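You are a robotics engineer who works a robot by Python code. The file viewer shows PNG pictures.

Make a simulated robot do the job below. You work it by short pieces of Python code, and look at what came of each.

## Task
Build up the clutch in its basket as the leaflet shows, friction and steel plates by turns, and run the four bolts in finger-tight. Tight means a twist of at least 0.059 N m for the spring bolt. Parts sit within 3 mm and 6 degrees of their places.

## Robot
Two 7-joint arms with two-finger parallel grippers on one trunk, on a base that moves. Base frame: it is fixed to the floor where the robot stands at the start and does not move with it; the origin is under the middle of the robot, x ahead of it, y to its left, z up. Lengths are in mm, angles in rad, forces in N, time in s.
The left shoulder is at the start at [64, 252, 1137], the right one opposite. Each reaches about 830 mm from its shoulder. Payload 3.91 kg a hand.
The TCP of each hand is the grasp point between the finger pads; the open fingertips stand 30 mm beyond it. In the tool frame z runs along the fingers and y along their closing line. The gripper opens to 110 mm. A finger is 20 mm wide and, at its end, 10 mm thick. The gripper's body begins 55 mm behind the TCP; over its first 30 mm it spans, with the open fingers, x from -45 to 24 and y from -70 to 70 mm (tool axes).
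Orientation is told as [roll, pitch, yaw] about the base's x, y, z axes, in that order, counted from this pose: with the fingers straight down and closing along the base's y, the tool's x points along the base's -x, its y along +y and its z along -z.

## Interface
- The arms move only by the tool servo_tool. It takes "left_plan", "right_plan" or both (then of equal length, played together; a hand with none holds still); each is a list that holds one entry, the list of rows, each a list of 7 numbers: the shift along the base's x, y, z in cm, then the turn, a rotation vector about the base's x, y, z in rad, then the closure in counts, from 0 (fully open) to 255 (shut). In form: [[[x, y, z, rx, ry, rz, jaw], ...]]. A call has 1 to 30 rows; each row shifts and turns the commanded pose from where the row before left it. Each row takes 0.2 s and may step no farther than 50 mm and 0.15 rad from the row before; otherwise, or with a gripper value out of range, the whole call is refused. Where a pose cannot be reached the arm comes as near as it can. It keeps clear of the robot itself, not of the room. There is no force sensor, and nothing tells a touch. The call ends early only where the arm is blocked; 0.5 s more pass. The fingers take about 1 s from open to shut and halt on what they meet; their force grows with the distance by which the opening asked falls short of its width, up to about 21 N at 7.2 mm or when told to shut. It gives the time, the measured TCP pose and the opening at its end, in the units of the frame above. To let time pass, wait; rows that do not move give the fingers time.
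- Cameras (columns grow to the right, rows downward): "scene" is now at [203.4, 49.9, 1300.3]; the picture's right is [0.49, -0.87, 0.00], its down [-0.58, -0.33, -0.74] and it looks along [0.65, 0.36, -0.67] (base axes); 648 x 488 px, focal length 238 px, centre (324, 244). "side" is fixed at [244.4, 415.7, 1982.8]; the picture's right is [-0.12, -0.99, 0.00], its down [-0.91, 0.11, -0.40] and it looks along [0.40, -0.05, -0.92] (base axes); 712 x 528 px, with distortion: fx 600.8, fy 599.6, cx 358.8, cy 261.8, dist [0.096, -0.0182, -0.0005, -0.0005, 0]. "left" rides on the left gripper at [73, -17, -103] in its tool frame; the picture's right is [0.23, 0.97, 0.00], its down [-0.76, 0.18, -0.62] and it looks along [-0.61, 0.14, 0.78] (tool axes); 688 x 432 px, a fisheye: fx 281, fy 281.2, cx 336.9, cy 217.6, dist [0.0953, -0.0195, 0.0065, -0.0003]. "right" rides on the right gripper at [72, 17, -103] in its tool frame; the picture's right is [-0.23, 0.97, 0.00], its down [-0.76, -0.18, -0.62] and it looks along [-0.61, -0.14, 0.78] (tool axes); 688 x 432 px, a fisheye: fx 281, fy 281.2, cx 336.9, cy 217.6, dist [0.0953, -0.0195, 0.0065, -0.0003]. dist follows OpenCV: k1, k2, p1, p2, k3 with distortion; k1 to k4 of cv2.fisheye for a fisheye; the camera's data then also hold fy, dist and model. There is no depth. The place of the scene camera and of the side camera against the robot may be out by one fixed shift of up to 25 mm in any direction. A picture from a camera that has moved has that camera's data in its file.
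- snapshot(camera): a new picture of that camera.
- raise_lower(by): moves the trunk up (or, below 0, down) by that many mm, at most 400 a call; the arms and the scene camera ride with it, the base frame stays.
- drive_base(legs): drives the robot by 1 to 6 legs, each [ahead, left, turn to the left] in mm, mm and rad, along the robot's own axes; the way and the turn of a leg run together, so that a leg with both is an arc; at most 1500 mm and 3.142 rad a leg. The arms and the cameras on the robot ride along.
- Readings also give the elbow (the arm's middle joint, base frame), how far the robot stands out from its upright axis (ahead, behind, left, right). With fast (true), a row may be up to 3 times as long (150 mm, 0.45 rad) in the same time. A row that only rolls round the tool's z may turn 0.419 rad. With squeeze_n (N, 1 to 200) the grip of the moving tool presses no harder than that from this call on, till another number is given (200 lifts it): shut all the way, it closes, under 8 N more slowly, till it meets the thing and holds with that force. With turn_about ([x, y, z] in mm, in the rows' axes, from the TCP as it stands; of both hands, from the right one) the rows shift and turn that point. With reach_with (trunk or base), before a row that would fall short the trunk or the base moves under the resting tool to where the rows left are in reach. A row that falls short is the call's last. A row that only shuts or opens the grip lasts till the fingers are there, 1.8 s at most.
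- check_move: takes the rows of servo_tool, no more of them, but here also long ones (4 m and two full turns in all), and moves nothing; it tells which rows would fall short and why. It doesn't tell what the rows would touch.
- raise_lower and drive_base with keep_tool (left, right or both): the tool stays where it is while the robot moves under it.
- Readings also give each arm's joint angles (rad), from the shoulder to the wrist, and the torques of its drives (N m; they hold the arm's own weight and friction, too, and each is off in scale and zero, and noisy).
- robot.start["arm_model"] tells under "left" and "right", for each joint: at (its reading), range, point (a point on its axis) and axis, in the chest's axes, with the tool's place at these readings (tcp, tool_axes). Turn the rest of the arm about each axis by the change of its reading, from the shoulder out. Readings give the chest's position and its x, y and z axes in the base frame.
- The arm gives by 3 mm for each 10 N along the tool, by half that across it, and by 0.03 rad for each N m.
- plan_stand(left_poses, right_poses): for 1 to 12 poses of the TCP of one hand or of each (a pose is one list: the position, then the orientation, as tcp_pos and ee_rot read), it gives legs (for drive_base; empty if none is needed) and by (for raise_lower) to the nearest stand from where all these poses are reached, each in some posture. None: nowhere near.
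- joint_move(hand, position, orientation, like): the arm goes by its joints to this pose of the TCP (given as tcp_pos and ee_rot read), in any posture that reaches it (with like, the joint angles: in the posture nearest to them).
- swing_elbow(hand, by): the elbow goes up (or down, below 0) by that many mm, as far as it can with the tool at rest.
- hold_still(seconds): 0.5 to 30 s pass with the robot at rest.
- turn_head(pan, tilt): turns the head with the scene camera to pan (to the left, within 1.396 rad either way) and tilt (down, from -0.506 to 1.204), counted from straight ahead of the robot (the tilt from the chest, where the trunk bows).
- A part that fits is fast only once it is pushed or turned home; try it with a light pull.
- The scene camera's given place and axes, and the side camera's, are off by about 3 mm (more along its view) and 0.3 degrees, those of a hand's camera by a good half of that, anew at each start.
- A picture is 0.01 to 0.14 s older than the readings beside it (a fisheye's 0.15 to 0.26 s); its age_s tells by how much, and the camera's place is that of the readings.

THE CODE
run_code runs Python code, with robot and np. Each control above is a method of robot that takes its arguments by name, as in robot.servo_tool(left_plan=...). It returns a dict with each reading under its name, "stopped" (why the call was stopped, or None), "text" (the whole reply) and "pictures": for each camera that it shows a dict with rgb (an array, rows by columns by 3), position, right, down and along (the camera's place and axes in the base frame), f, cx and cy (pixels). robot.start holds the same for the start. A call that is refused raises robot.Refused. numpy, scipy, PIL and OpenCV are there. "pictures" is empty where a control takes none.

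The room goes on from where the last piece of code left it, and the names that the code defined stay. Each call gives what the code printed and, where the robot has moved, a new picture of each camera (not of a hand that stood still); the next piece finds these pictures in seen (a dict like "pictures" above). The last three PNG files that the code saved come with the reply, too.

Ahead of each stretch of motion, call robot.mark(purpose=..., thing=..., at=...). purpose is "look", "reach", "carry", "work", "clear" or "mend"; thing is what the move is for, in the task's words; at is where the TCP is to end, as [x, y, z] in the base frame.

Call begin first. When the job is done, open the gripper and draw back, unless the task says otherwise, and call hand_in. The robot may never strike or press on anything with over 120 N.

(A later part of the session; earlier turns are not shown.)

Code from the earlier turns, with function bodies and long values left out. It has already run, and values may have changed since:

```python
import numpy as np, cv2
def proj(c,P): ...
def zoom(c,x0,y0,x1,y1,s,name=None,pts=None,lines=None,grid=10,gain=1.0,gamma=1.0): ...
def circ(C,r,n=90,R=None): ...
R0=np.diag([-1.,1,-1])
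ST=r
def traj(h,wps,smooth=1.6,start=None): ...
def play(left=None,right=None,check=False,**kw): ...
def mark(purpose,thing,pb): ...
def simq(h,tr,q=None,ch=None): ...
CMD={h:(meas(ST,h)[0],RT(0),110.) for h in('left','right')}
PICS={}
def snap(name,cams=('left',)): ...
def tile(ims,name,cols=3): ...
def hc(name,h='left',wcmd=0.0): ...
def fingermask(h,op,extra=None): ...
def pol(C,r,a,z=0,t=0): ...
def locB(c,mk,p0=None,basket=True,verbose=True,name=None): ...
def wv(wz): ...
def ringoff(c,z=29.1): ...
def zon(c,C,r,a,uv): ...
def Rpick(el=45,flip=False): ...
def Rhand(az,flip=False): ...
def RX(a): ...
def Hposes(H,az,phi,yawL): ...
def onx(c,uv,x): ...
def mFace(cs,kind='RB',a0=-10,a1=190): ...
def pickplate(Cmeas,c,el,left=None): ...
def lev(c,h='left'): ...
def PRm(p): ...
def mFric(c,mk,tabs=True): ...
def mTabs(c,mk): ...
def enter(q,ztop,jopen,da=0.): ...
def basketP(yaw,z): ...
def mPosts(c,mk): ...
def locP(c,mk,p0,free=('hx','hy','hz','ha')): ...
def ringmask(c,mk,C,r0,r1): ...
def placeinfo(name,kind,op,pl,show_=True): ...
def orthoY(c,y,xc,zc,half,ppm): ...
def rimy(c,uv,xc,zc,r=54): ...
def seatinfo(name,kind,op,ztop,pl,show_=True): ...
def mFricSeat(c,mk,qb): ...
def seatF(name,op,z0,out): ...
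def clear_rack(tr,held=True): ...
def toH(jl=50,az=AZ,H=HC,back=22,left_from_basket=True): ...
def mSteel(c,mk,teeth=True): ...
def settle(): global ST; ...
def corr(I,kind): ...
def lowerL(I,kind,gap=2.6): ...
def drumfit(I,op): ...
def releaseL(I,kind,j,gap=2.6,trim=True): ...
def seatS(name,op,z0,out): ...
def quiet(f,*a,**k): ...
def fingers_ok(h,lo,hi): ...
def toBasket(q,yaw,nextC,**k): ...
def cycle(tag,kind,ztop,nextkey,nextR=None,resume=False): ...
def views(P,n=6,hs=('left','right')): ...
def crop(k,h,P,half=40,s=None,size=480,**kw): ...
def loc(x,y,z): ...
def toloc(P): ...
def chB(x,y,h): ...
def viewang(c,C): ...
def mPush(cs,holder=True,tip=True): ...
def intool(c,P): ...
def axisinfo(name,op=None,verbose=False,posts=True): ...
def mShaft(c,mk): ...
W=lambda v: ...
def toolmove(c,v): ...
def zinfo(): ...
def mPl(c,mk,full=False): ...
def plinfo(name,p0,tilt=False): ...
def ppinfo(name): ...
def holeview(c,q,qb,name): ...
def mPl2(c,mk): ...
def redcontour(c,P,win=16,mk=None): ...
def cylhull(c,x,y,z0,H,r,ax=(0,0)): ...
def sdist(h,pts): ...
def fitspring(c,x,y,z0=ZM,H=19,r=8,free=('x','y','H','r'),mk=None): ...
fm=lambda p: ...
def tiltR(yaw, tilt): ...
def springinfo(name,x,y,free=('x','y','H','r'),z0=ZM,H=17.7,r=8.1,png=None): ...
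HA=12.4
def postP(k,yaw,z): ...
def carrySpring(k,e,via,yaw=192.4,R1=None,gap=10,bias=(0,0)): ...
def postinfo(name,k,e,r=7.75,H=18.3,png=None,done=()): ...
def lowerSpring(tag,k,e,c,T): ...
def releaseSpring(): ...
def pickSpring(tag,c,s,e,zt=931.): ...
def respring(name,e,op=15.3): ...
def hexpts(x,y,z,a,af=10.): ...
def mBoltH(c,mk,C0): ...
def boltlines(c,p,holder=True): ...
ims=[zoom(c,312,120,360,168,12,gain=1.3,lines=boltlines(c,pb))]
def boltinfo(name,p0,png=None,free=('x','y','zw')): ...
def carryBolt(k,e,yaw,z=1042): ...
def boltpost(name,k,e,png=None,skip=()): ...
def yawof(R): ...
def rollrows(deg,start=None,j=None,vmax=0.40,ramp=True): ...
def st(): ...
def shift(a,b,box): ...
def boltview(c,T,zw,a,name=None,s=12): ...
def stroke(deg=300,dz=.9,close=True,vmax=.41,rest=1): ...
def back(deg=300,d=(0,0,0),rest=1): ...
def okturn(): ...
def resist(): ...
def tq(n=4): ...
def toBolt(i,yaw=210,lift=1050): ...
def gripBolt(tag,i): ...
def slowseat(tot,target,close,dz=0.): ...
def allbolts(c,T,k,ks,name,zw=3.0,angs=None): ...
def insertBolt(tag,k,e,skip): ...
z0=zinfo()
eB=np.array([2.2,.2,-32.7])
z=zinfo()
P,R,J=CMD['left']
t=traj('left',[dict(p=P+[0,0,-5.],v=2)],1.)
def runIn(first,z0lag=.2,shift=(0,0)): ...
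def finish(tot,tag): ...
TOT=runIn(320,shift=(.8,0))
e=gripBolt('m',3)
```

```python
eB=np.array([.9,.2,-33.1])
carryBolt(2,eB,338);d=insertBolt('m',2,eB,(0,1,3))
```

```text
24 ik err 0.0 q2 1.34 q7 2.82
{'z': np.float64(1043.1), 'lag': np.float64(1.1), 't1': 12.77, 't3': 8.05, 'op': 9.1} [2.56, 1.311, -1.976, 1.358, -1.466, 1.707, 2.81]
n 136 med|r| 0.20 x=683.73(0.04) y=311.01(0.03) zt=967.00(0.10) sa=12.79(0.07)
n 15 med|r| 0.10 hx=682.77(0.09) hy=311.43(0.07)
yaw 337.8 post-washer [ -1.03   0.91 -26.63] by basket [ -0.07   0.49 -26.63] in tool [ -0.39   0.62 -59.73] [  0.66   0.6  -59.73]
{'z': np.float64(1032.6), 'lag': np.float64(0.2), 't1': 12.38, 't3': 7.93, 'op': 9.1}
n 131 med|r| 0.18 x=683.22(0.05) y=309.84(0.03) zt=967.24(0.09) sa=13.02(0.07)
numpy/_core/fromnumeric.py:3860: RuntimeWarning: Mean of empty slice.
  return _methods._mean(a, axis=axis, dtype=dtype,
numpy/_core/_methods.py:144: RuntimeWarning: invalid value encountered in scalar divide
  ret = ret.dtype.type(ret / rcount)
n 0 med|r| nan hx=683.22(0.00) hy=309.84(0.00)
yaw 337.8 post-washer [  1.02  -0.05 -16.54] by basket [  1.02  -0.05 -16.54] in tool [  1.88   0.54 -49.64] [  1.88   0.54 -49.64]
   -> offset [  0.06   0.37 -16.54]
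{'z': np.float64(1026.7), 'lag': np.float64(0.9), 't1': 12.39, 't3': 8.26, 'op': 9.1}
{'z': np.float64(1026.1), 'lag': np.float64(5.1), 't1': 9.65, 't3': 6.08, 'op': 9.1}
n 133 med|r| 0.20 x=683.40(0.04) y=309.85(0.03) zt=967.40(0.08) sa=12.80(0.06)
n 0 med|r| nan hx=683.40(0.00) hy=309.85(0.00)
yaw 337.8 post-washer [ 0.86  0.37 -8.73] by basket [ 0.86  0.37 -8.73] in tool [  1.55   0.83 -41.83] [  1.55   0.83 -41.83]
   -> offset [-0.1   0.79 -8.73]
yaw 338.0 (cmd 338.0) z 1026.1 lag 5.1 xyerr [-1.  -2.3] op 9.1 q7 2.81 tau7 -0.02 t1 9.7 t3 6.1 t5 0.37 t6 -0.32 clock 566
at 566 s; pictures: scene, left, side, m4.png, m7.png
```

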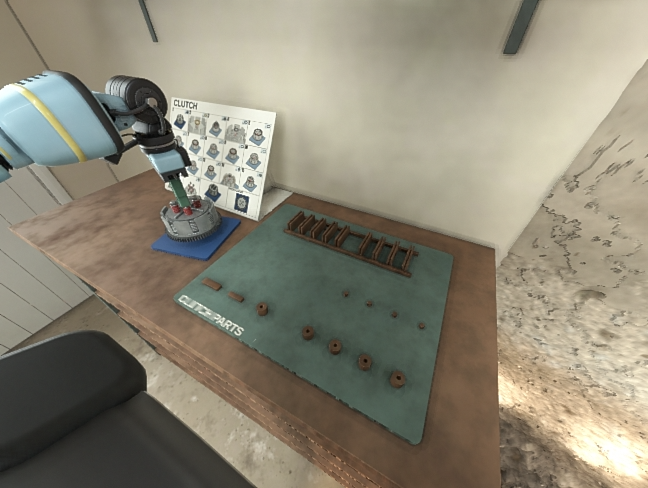

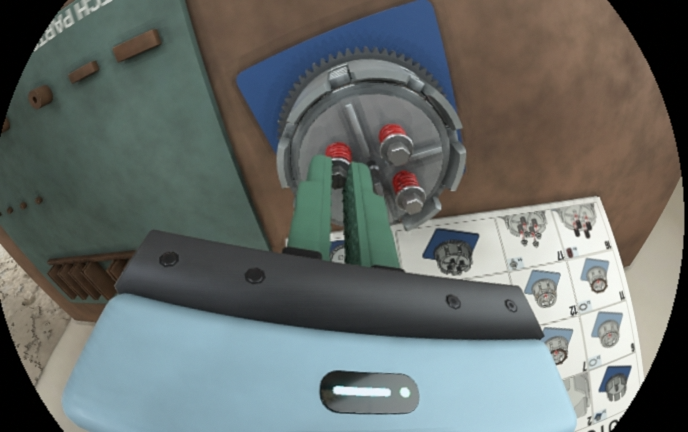

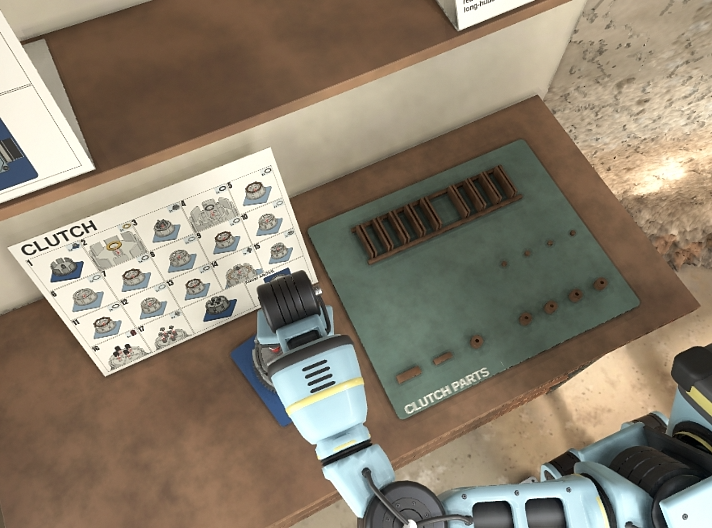

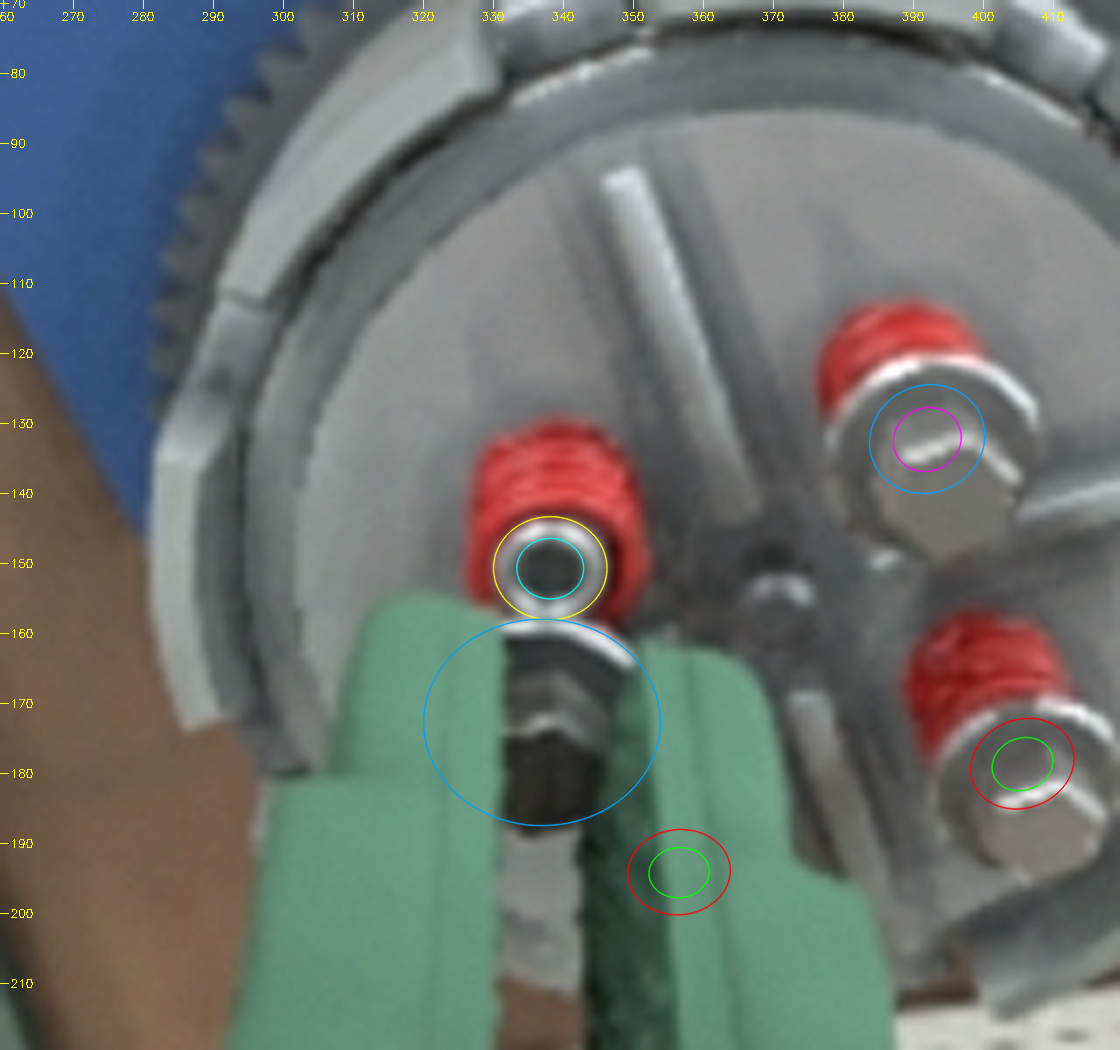

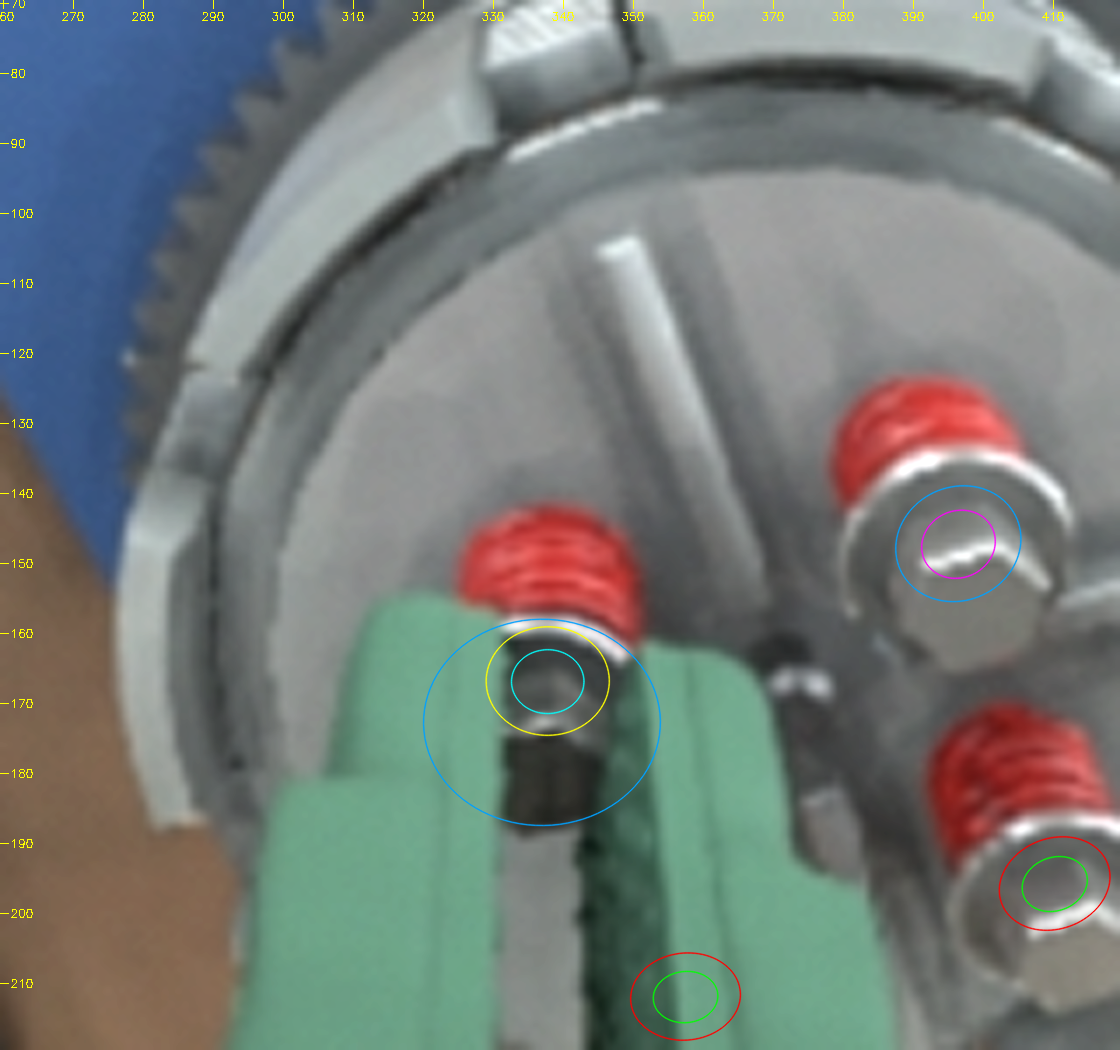

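```python
P,R,J=CMD['left'];t=[(P+R@R0@np.array([-.5,.3,0.])+[0,0,1.],R,J)]
t+=rollrows(-322,t[-1],vmax=.38);quiet(play,left=t+[t[-1]]);st();TOT=322;assert ST['left_opening']<9.4
back(300,(0,0,1.7))
for i in range(3):
    stroke(300,1.);TOT+=300;assert ST['left_opening']<9.4 and ST['left_joint torques'][6]>-.16,'early resistance'
    back()
m=finish(TOT,'m8')
```

```text
yaw 15.7 (cmd 16.0) z 1024.3 lag 2.3 xyerr [-0.2 -1.3] op 9.1 q7 -2.81 tau7 -0.07 t1 10.3 t3 7.0 t5 -0.19 t6 -0.18 clock 570
yaw 315.9 (cmd 316.0) z 1024.9 lag 1.2 xyerr [-0.1 -0.6] op 19.4 q7 2.43 tau7 -0.06 t1 12.7 t3 8.3 t5 -0.02 t6 0.20 clock 575
yaw 15.6 (cmd 16.0) z 1023.6 lag 0.9 xyerr [-0.8 -1.1] op 8.9 q7 -2.81 tau7 -0.02 t1 12.1 t3 8.7 t5 -0.30 t6 -0.19 clock 578
yaw 316.0 (cmd 316.0) z 1023.6 lag 0.9 xyerr [ 0.7 -0.2] op 18.6 q7 2.43 tau7 -0.05 t1 12.2 t3 8.2 t5 0.14 t6 0.22 clock 582
yaw 15.6 (cmd 16.0) z 1023.1 lag 1.4 xyerr [ 1.1 -1.2] op 9.2 q7 -2.81 tau7 -0.06 t1 13.0 t3 8.0 t5 0.05 t6 0.34 clock 586
yaw 316.0 (cmd 316.0) z 1022.7 lag 1.0 xyerr [ 0.7 -1.1] op 18.9 q7 2.43 tau7 0.01 t1 12.1 t3 8.1 t5 0.14 t6 0.20 clock 590
yaw 15.8 (cmd 16.0) z 1022.5 lag 1.8 xyerr [ 0.2 -0.8] op 9.0 q7 -2.81 tau7 -0.02 t1 12.5 t3 8.1 t5 0.06 t6 0.10 clock 594
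yaw 316.0 (cmd 316.0) z 1022.5 lag 1.8 xyerr [-0.2 -0.9] op 19.1 q7 2.43 tau7 -0.06 t1 12.0 t3 8.5 t5 0.06 t6 0.08 clock 597
yaw 84.2 (cmd 84.0) z 1022.1 lag 2.0 xyerr [ 0.4 -0.9] op 9.7 q7 -1.62 tau7 -0.18 t1 12.4 t3 8.4 t5 0.07 t6 0.10 clock 602
tau7 [-0.18, -0.15, -0.08] mean -0.137 opening 9.7
at 603 s; pictures: scene, left, side, m8z.png
```

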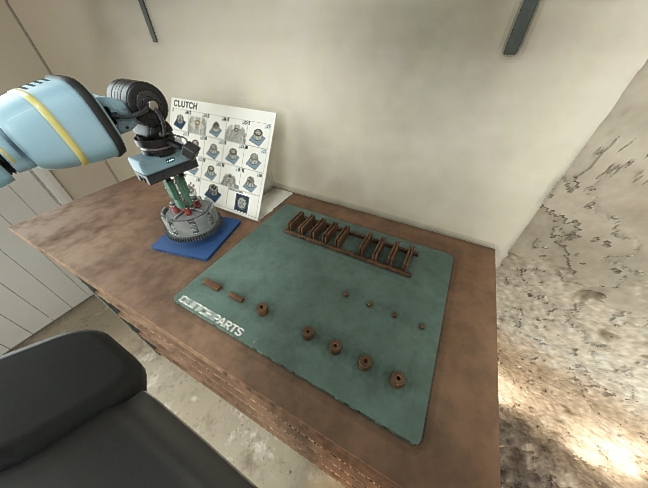

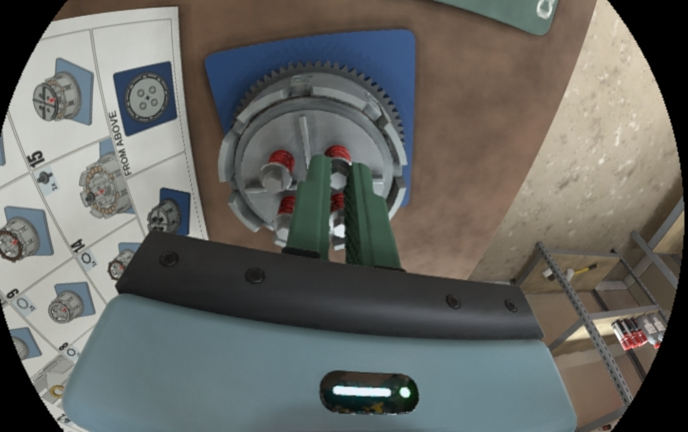

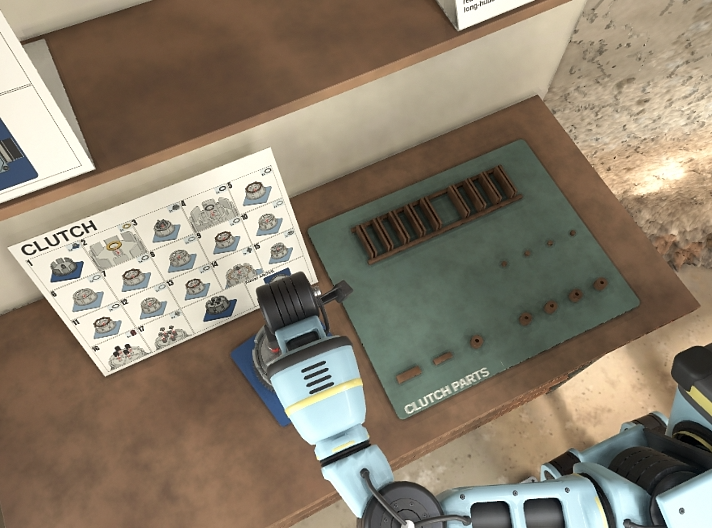

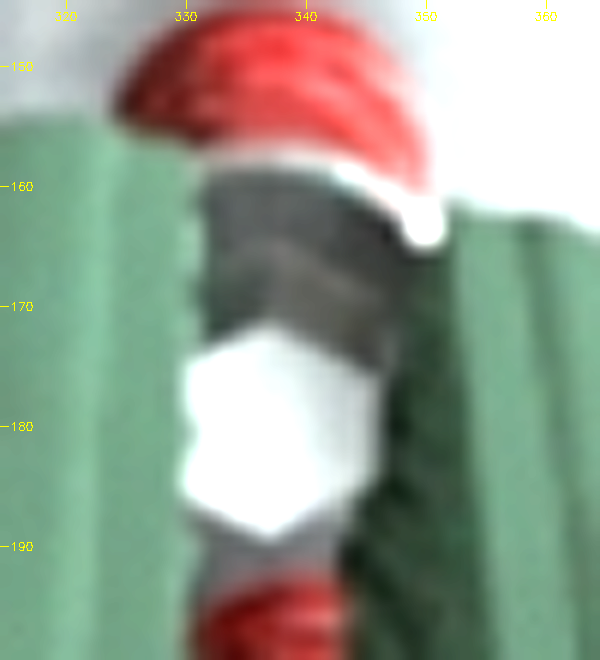

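```python
P,R,J=CMD['left'];E=np.array([560,262,1075.])
mark('clear','bolt',E);quiet(play,left=[(P,R,20.)]);assert ST['left_opening']>15;snap('m9')
w=[dict(p=P+[0,0,12],v=9),dict(p=[P[0]-3,P[1],1055],v=20),dict(p=E,j=105,v=26)]
t=traj('left',w);o=simq('left',t);assert o[:,7].max()<1;print(np.array([np.r_[x[0],x[2]] for x in t]).round())
play(left=t+[t[-1]]*2);settle();snap('fin',('left','scene','side','right'));print(ST['left_opening'],ST['right_opening'])
c=hc('fin');mk=fingermask('left',ST['left_opening'])
qb=locB(c,mk,dict(x=682.6,y=312.4));qb=locB(c,mk,qb)
uv=np.atleast_2d(proj(c,[[qb['x'],qb['y'],975]]))[0].astype(int)
L=[]
for j,a in((3,38),(1,43),(0,46),(2,38)):
    Pj=pol([qb['x']-.7,qb['y']+.4],25,HA+45+90*j,qb['zt']+16.6)
    L+=[proj(c,circ(Pj+[0,0,2.8],9.35)),proj(c,hexpts(Pj[0],Pj[1],Pj[2]+10.8,a,9.6))]
zoom(c,uv[0]-100,max(0,uv[1]-100),uv[0]+100,uv[1]+90,6,'fin1.png',gain=1.25)
zoom(c,uv[0]-55,uv[1]-50,uv[0]+55,uv[1]+50,11,'fin2.png',gain=1.25,lines=L)
```

```text
[[ 668.  291. 1023.   20.]
 [ 668.  291. 1031.   20.]
 [ 666.  291. 1045.   25.]
 [ 654.  288. 1056.   43.]
 [ 632.  282. 1061.   61.]
 [ 610.  276. 1066.   80.]
 [ 587.  269. 1070.   98.]
 [ 568.  264. 1074.  105.]
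 [ 560.  262. 1075.  105.]]
left tcp [ 560.23  261.4  1076.1 ] err [ 0.23 -0.6   1.1 ] roterr [-2. -1. -5.] open 105.3 
   q [ 2.59  1.61 -1.74  1.8  -1.5   1.96 -1.45] tau [ 6.92 -9.6   7.87 -0.34  0.14  0.14 -0.09] elbow [ 277.  298. 1147.]
["left joints allow a turn about the tool's z of: [1.396, -4.363]"]
105.3 100.4
n 153 med|r| 0.31 x=682.04(0.07) y=311.45(0.06) zt=967.60(0.16) sa=12.75(0.06)
n 153 med|r| 0.32 x=682.04(0.07) y=311.45(0.06) zt=967.60(0.16) sa=12.75(0.06)
at 607 s; pictures: scene, left, side, fin1.png, fin2.png
```

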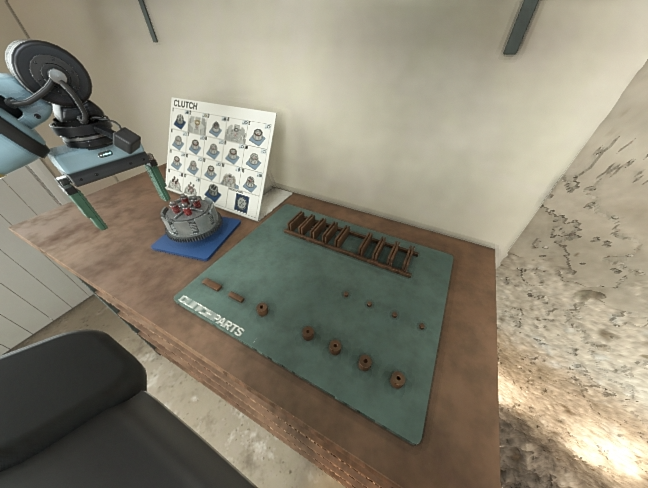

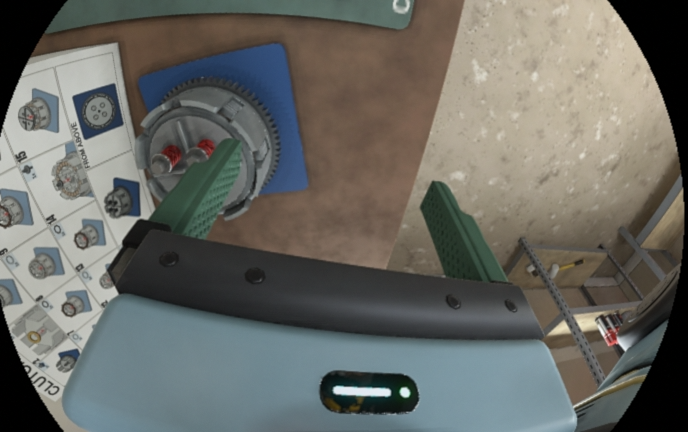

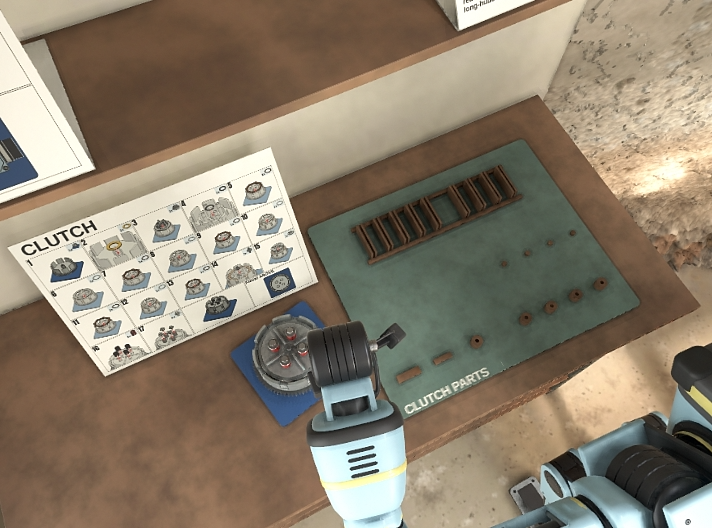

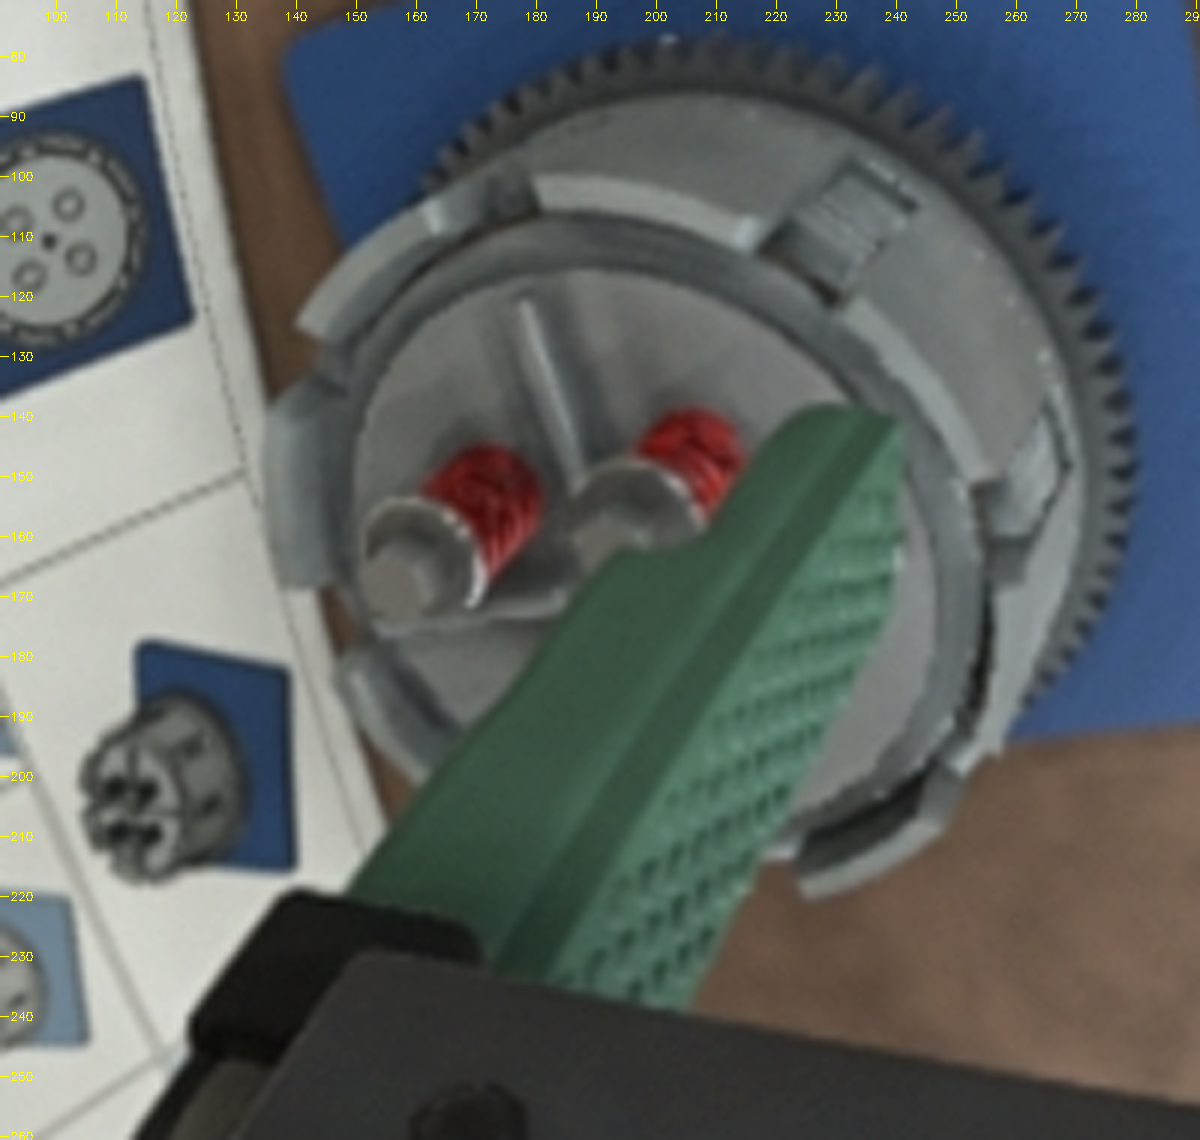

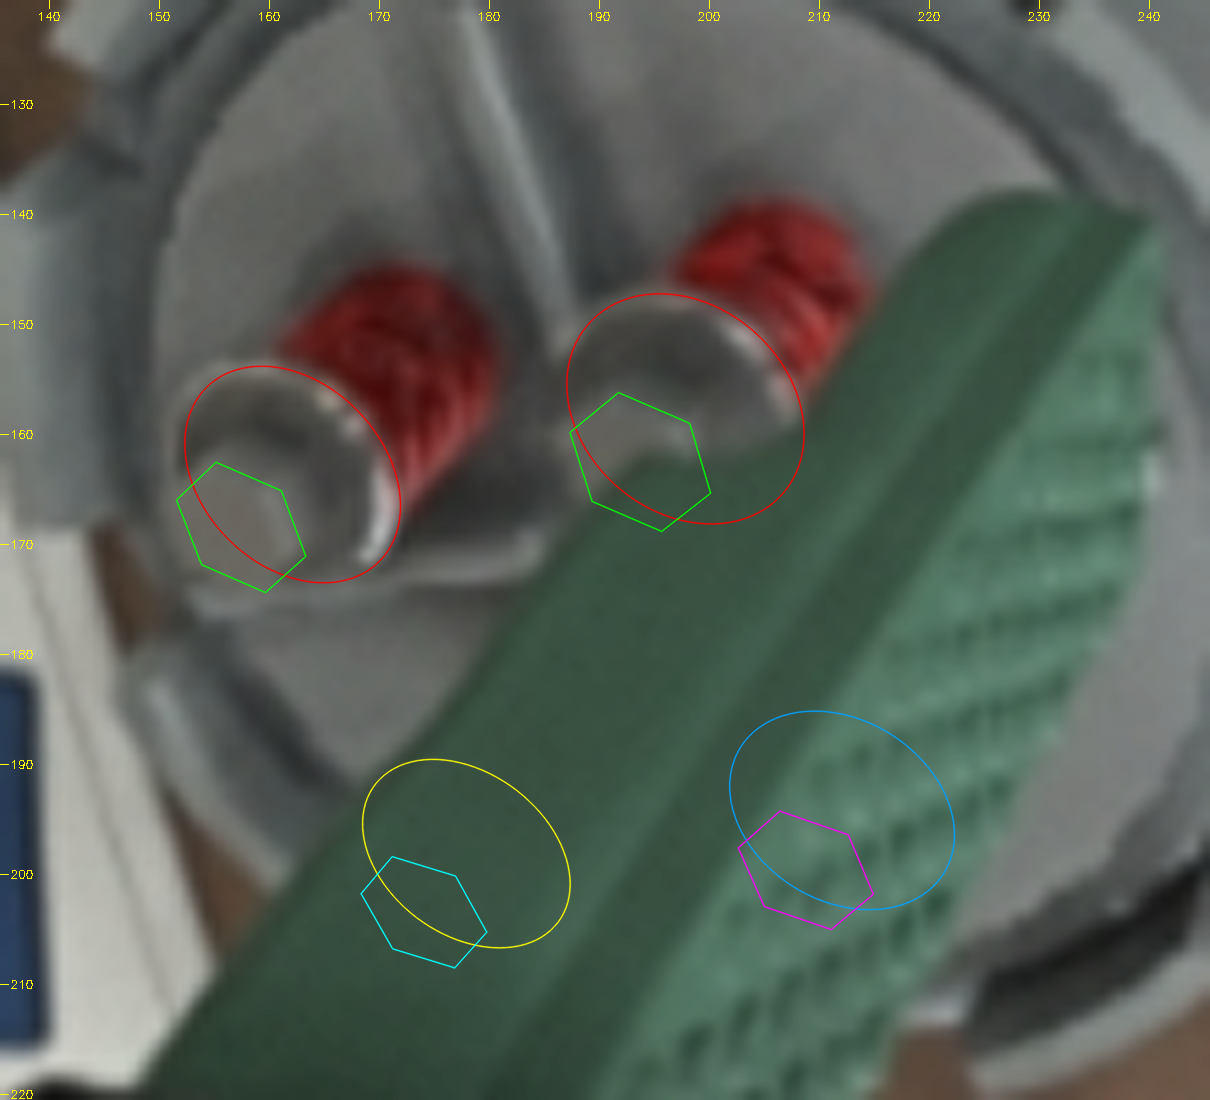

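```python
E=np.array([520,300,1140.]);mark('clear','clutch',E)
t=traj('left',[dict(p=E,j=110,v=26)]);o=simq('left',t);print(o[-1].round(2));assert o[:,7].max()<1
play(left=t+[t[-1]]*2);settle();snap('fin3',('left','scene','side','right'))
def four(c,qb,name,half=60,s=10):
    L=[]
    for j,a in((3,38),(1,43),(0,46),(2,38)):
        Pj=pol([qb['x']-.7,qb['y']+.4],25,HA+45+90*j,qb['zt']+16.6)
        L+=[proj(c,circ(Pj+[0,0,2.8],9.35)),proj(c,hexpts(Pj[0],Pj[1],Pj[2]+10.8,a,9.6))]
    uv=np.atleast_2d(proj(c,[[qb['x'],qb['y'],980]]))[0].astype(int)
    return zoom(c,uv[0]-half,uv[1]-half,uv[0]+half,uv[1]+half,s,name,gain=1.25,lines=L)
ims=[]
for k,op in(('fin3',110),('m4',9),('m9',20)):
    c=hc(k);qb=locB(c,fingermask('left',op),dict(x=682.6,y=311.2));ims.append(four(c,qb,None,60,5))
tile(ims,'fin4.png')
tile([zoom(PICS['p0']['side'],215,120,650,440,2),zoom(PICS['fin3']['side'],215,120,650,440,2)],'fin5.png',cols=2)
```

```text
[   2.22    1.63   -1.16    1.69   -1.5     1.98   -1.57   38.45    0.2   266.96  297.48 1156.28]
Traceback (most recent call last):
  File "code157", line 3, in <module>
    t=traj('left',[dict(p=E,j=110,v=26)]);o=simq('left',t);print(o[-1].round(2));assert o[:,7].max()<1
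                                                                                        ^^^^^^^^^^^^^^
AssertionError
at 607 s; pictures: none, as the robot has not moved
```

```python
E=np.array([500,215,1068.]);mark('clear','clutch',E)
t=traj('left',[dict(p=E,j=110,v=24)]);o=simq('left',t);print(o[-1].round(2));assert o[:,7].max()<1
play(left=t+[t[-1]]*2);settle();snap('fin3',('left','scene','side','right'))
def four(c,qb,name,half=60,s=10):
    L=[]
    for j,a in((3,38),(1,43),(0,46),(2,38)):
        Pj=pol([qb['x']-.7,qb['y']+.4],25,HA+45+90*j,qb['zt']+16.6)
        L+=[proj(c,circ(Pj+[0,0,2.8],9.35)),proj(c,hexpts(Pj[0],Pj[1],Pj[2]+10.8,a,9.6))]
    uv=np.atleast_2d(proj(c,[[qb['x'],qb['y'],980]]))[0].astype(int)
    return zoom(c,uv[0]-half,uv[1]-half,uv[0]+half,uv[1]+half,s,name,gain=1.25,lines=L)
ims=[]
for k,op in(('fin3',110),('m4',9),('m9',20)):
    try:c=hc(k);qb=locB(c,fingermask('left',op),dict(x=682.6,y=311.2));ims.append(four(c,qb,None,62,5))
    except Exception as ex:print(k,ex)
tile(ims,'fin4.png')
tile([zoom(PICS['p0']['side'],215,120,650,440,2),zoom(PICS['fin3']['side'],215,120,650,440,2)],'fin5.png',cols=2)
```

```text
[   2.32    1.76   -1.44    2.1    -1.4     1.96   -1.28    0.      0.    228.17  297.05 1136.98]
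left tcp [ 501.2   213.36 1068.3 ] err [ 1.2  -1.64  0.3 ] roterr [-2.  1. -5.] open 109.3 
   q [ 2.57  1.75 -1.63  2.1  -1.41  2.02 -1.27] tau [ 4.75 -7.97  6.91 -0.91  0.15  0.1  -0.03] elbow [ 236.  296. 1124.]
["left joints allow a turn about the tool's z of: [1.745, -4.189]"]
n 108 med|r| 0.13 x=679.40(0.13) y=309.24(0.08) zt=972.94(0.22) sa=12.71(0.06)
n 136 med|r| 0.20 x=683.73(0.04) y=311.01(0.03) zt=967.00(0.10) sa=12.79(0.07)
n 132 med|r| 0.28 x=683.29(0.04) y=312.15(0.04) zt=967.35(0.12) sa=12.71(0.05)
at 609 s; pictures: scene, left, side, fin4.png, fin5.png
```

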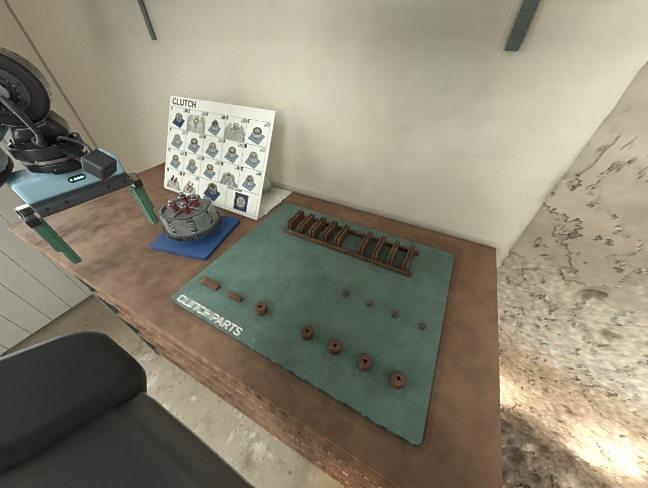

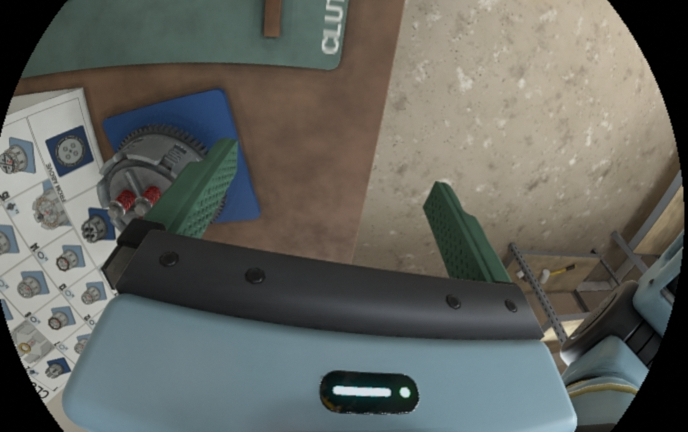

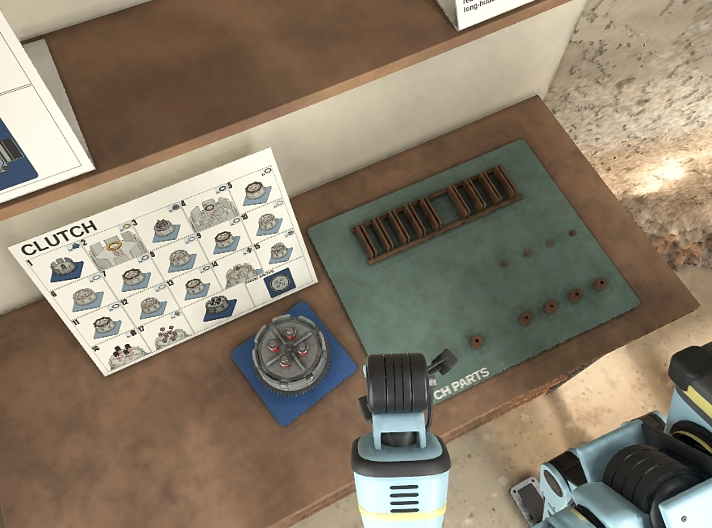

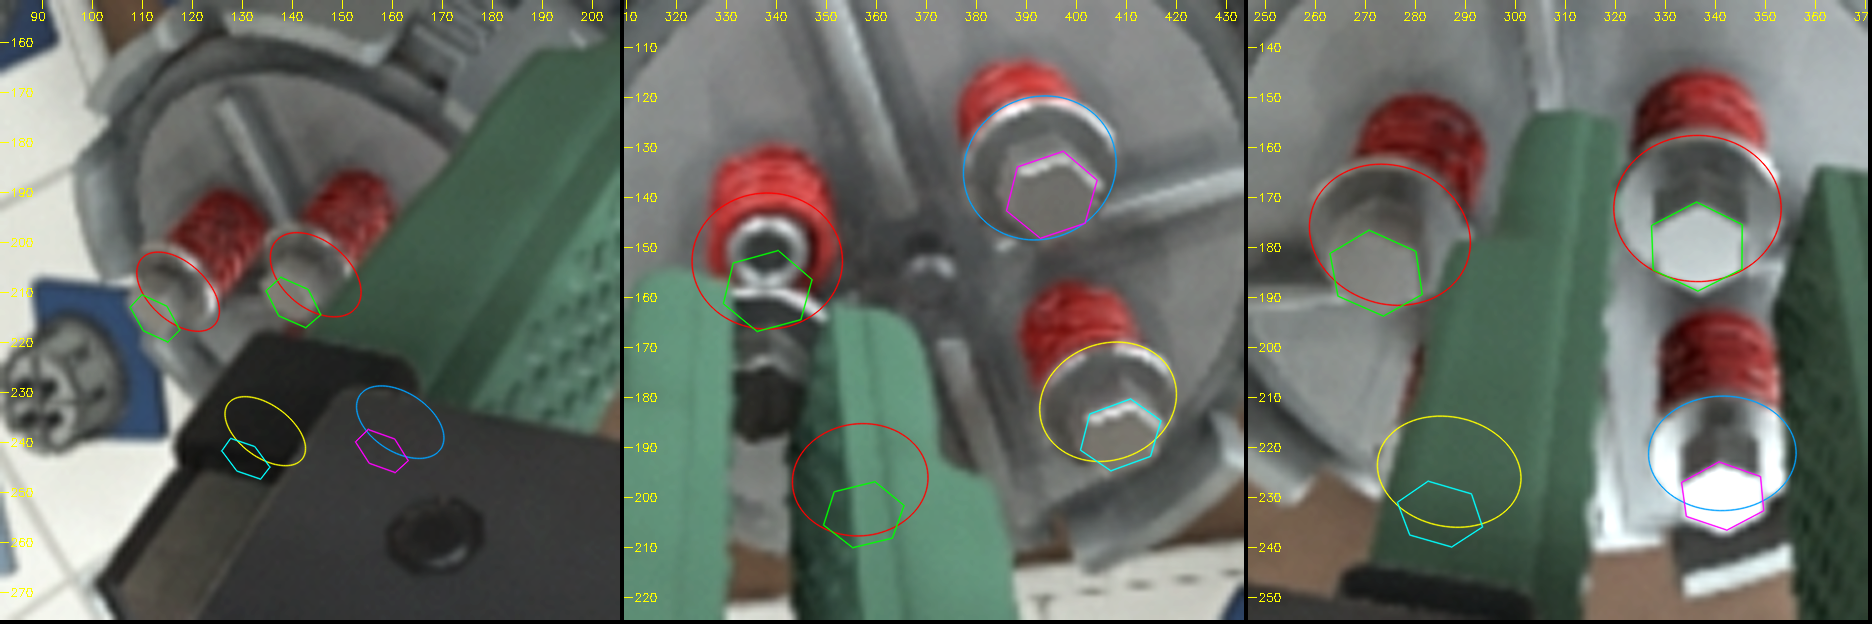

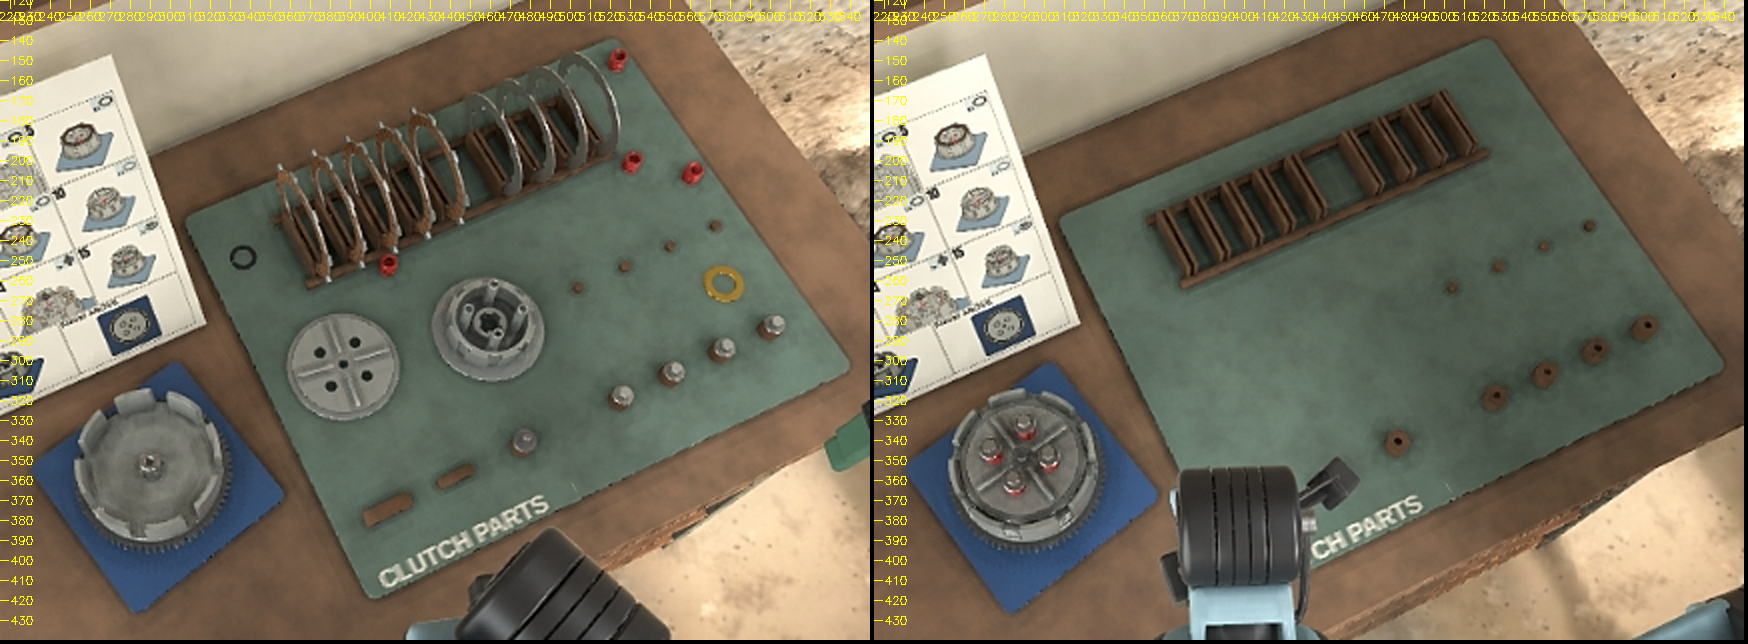

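Request:
hand_in()

```text
Handed in.
```

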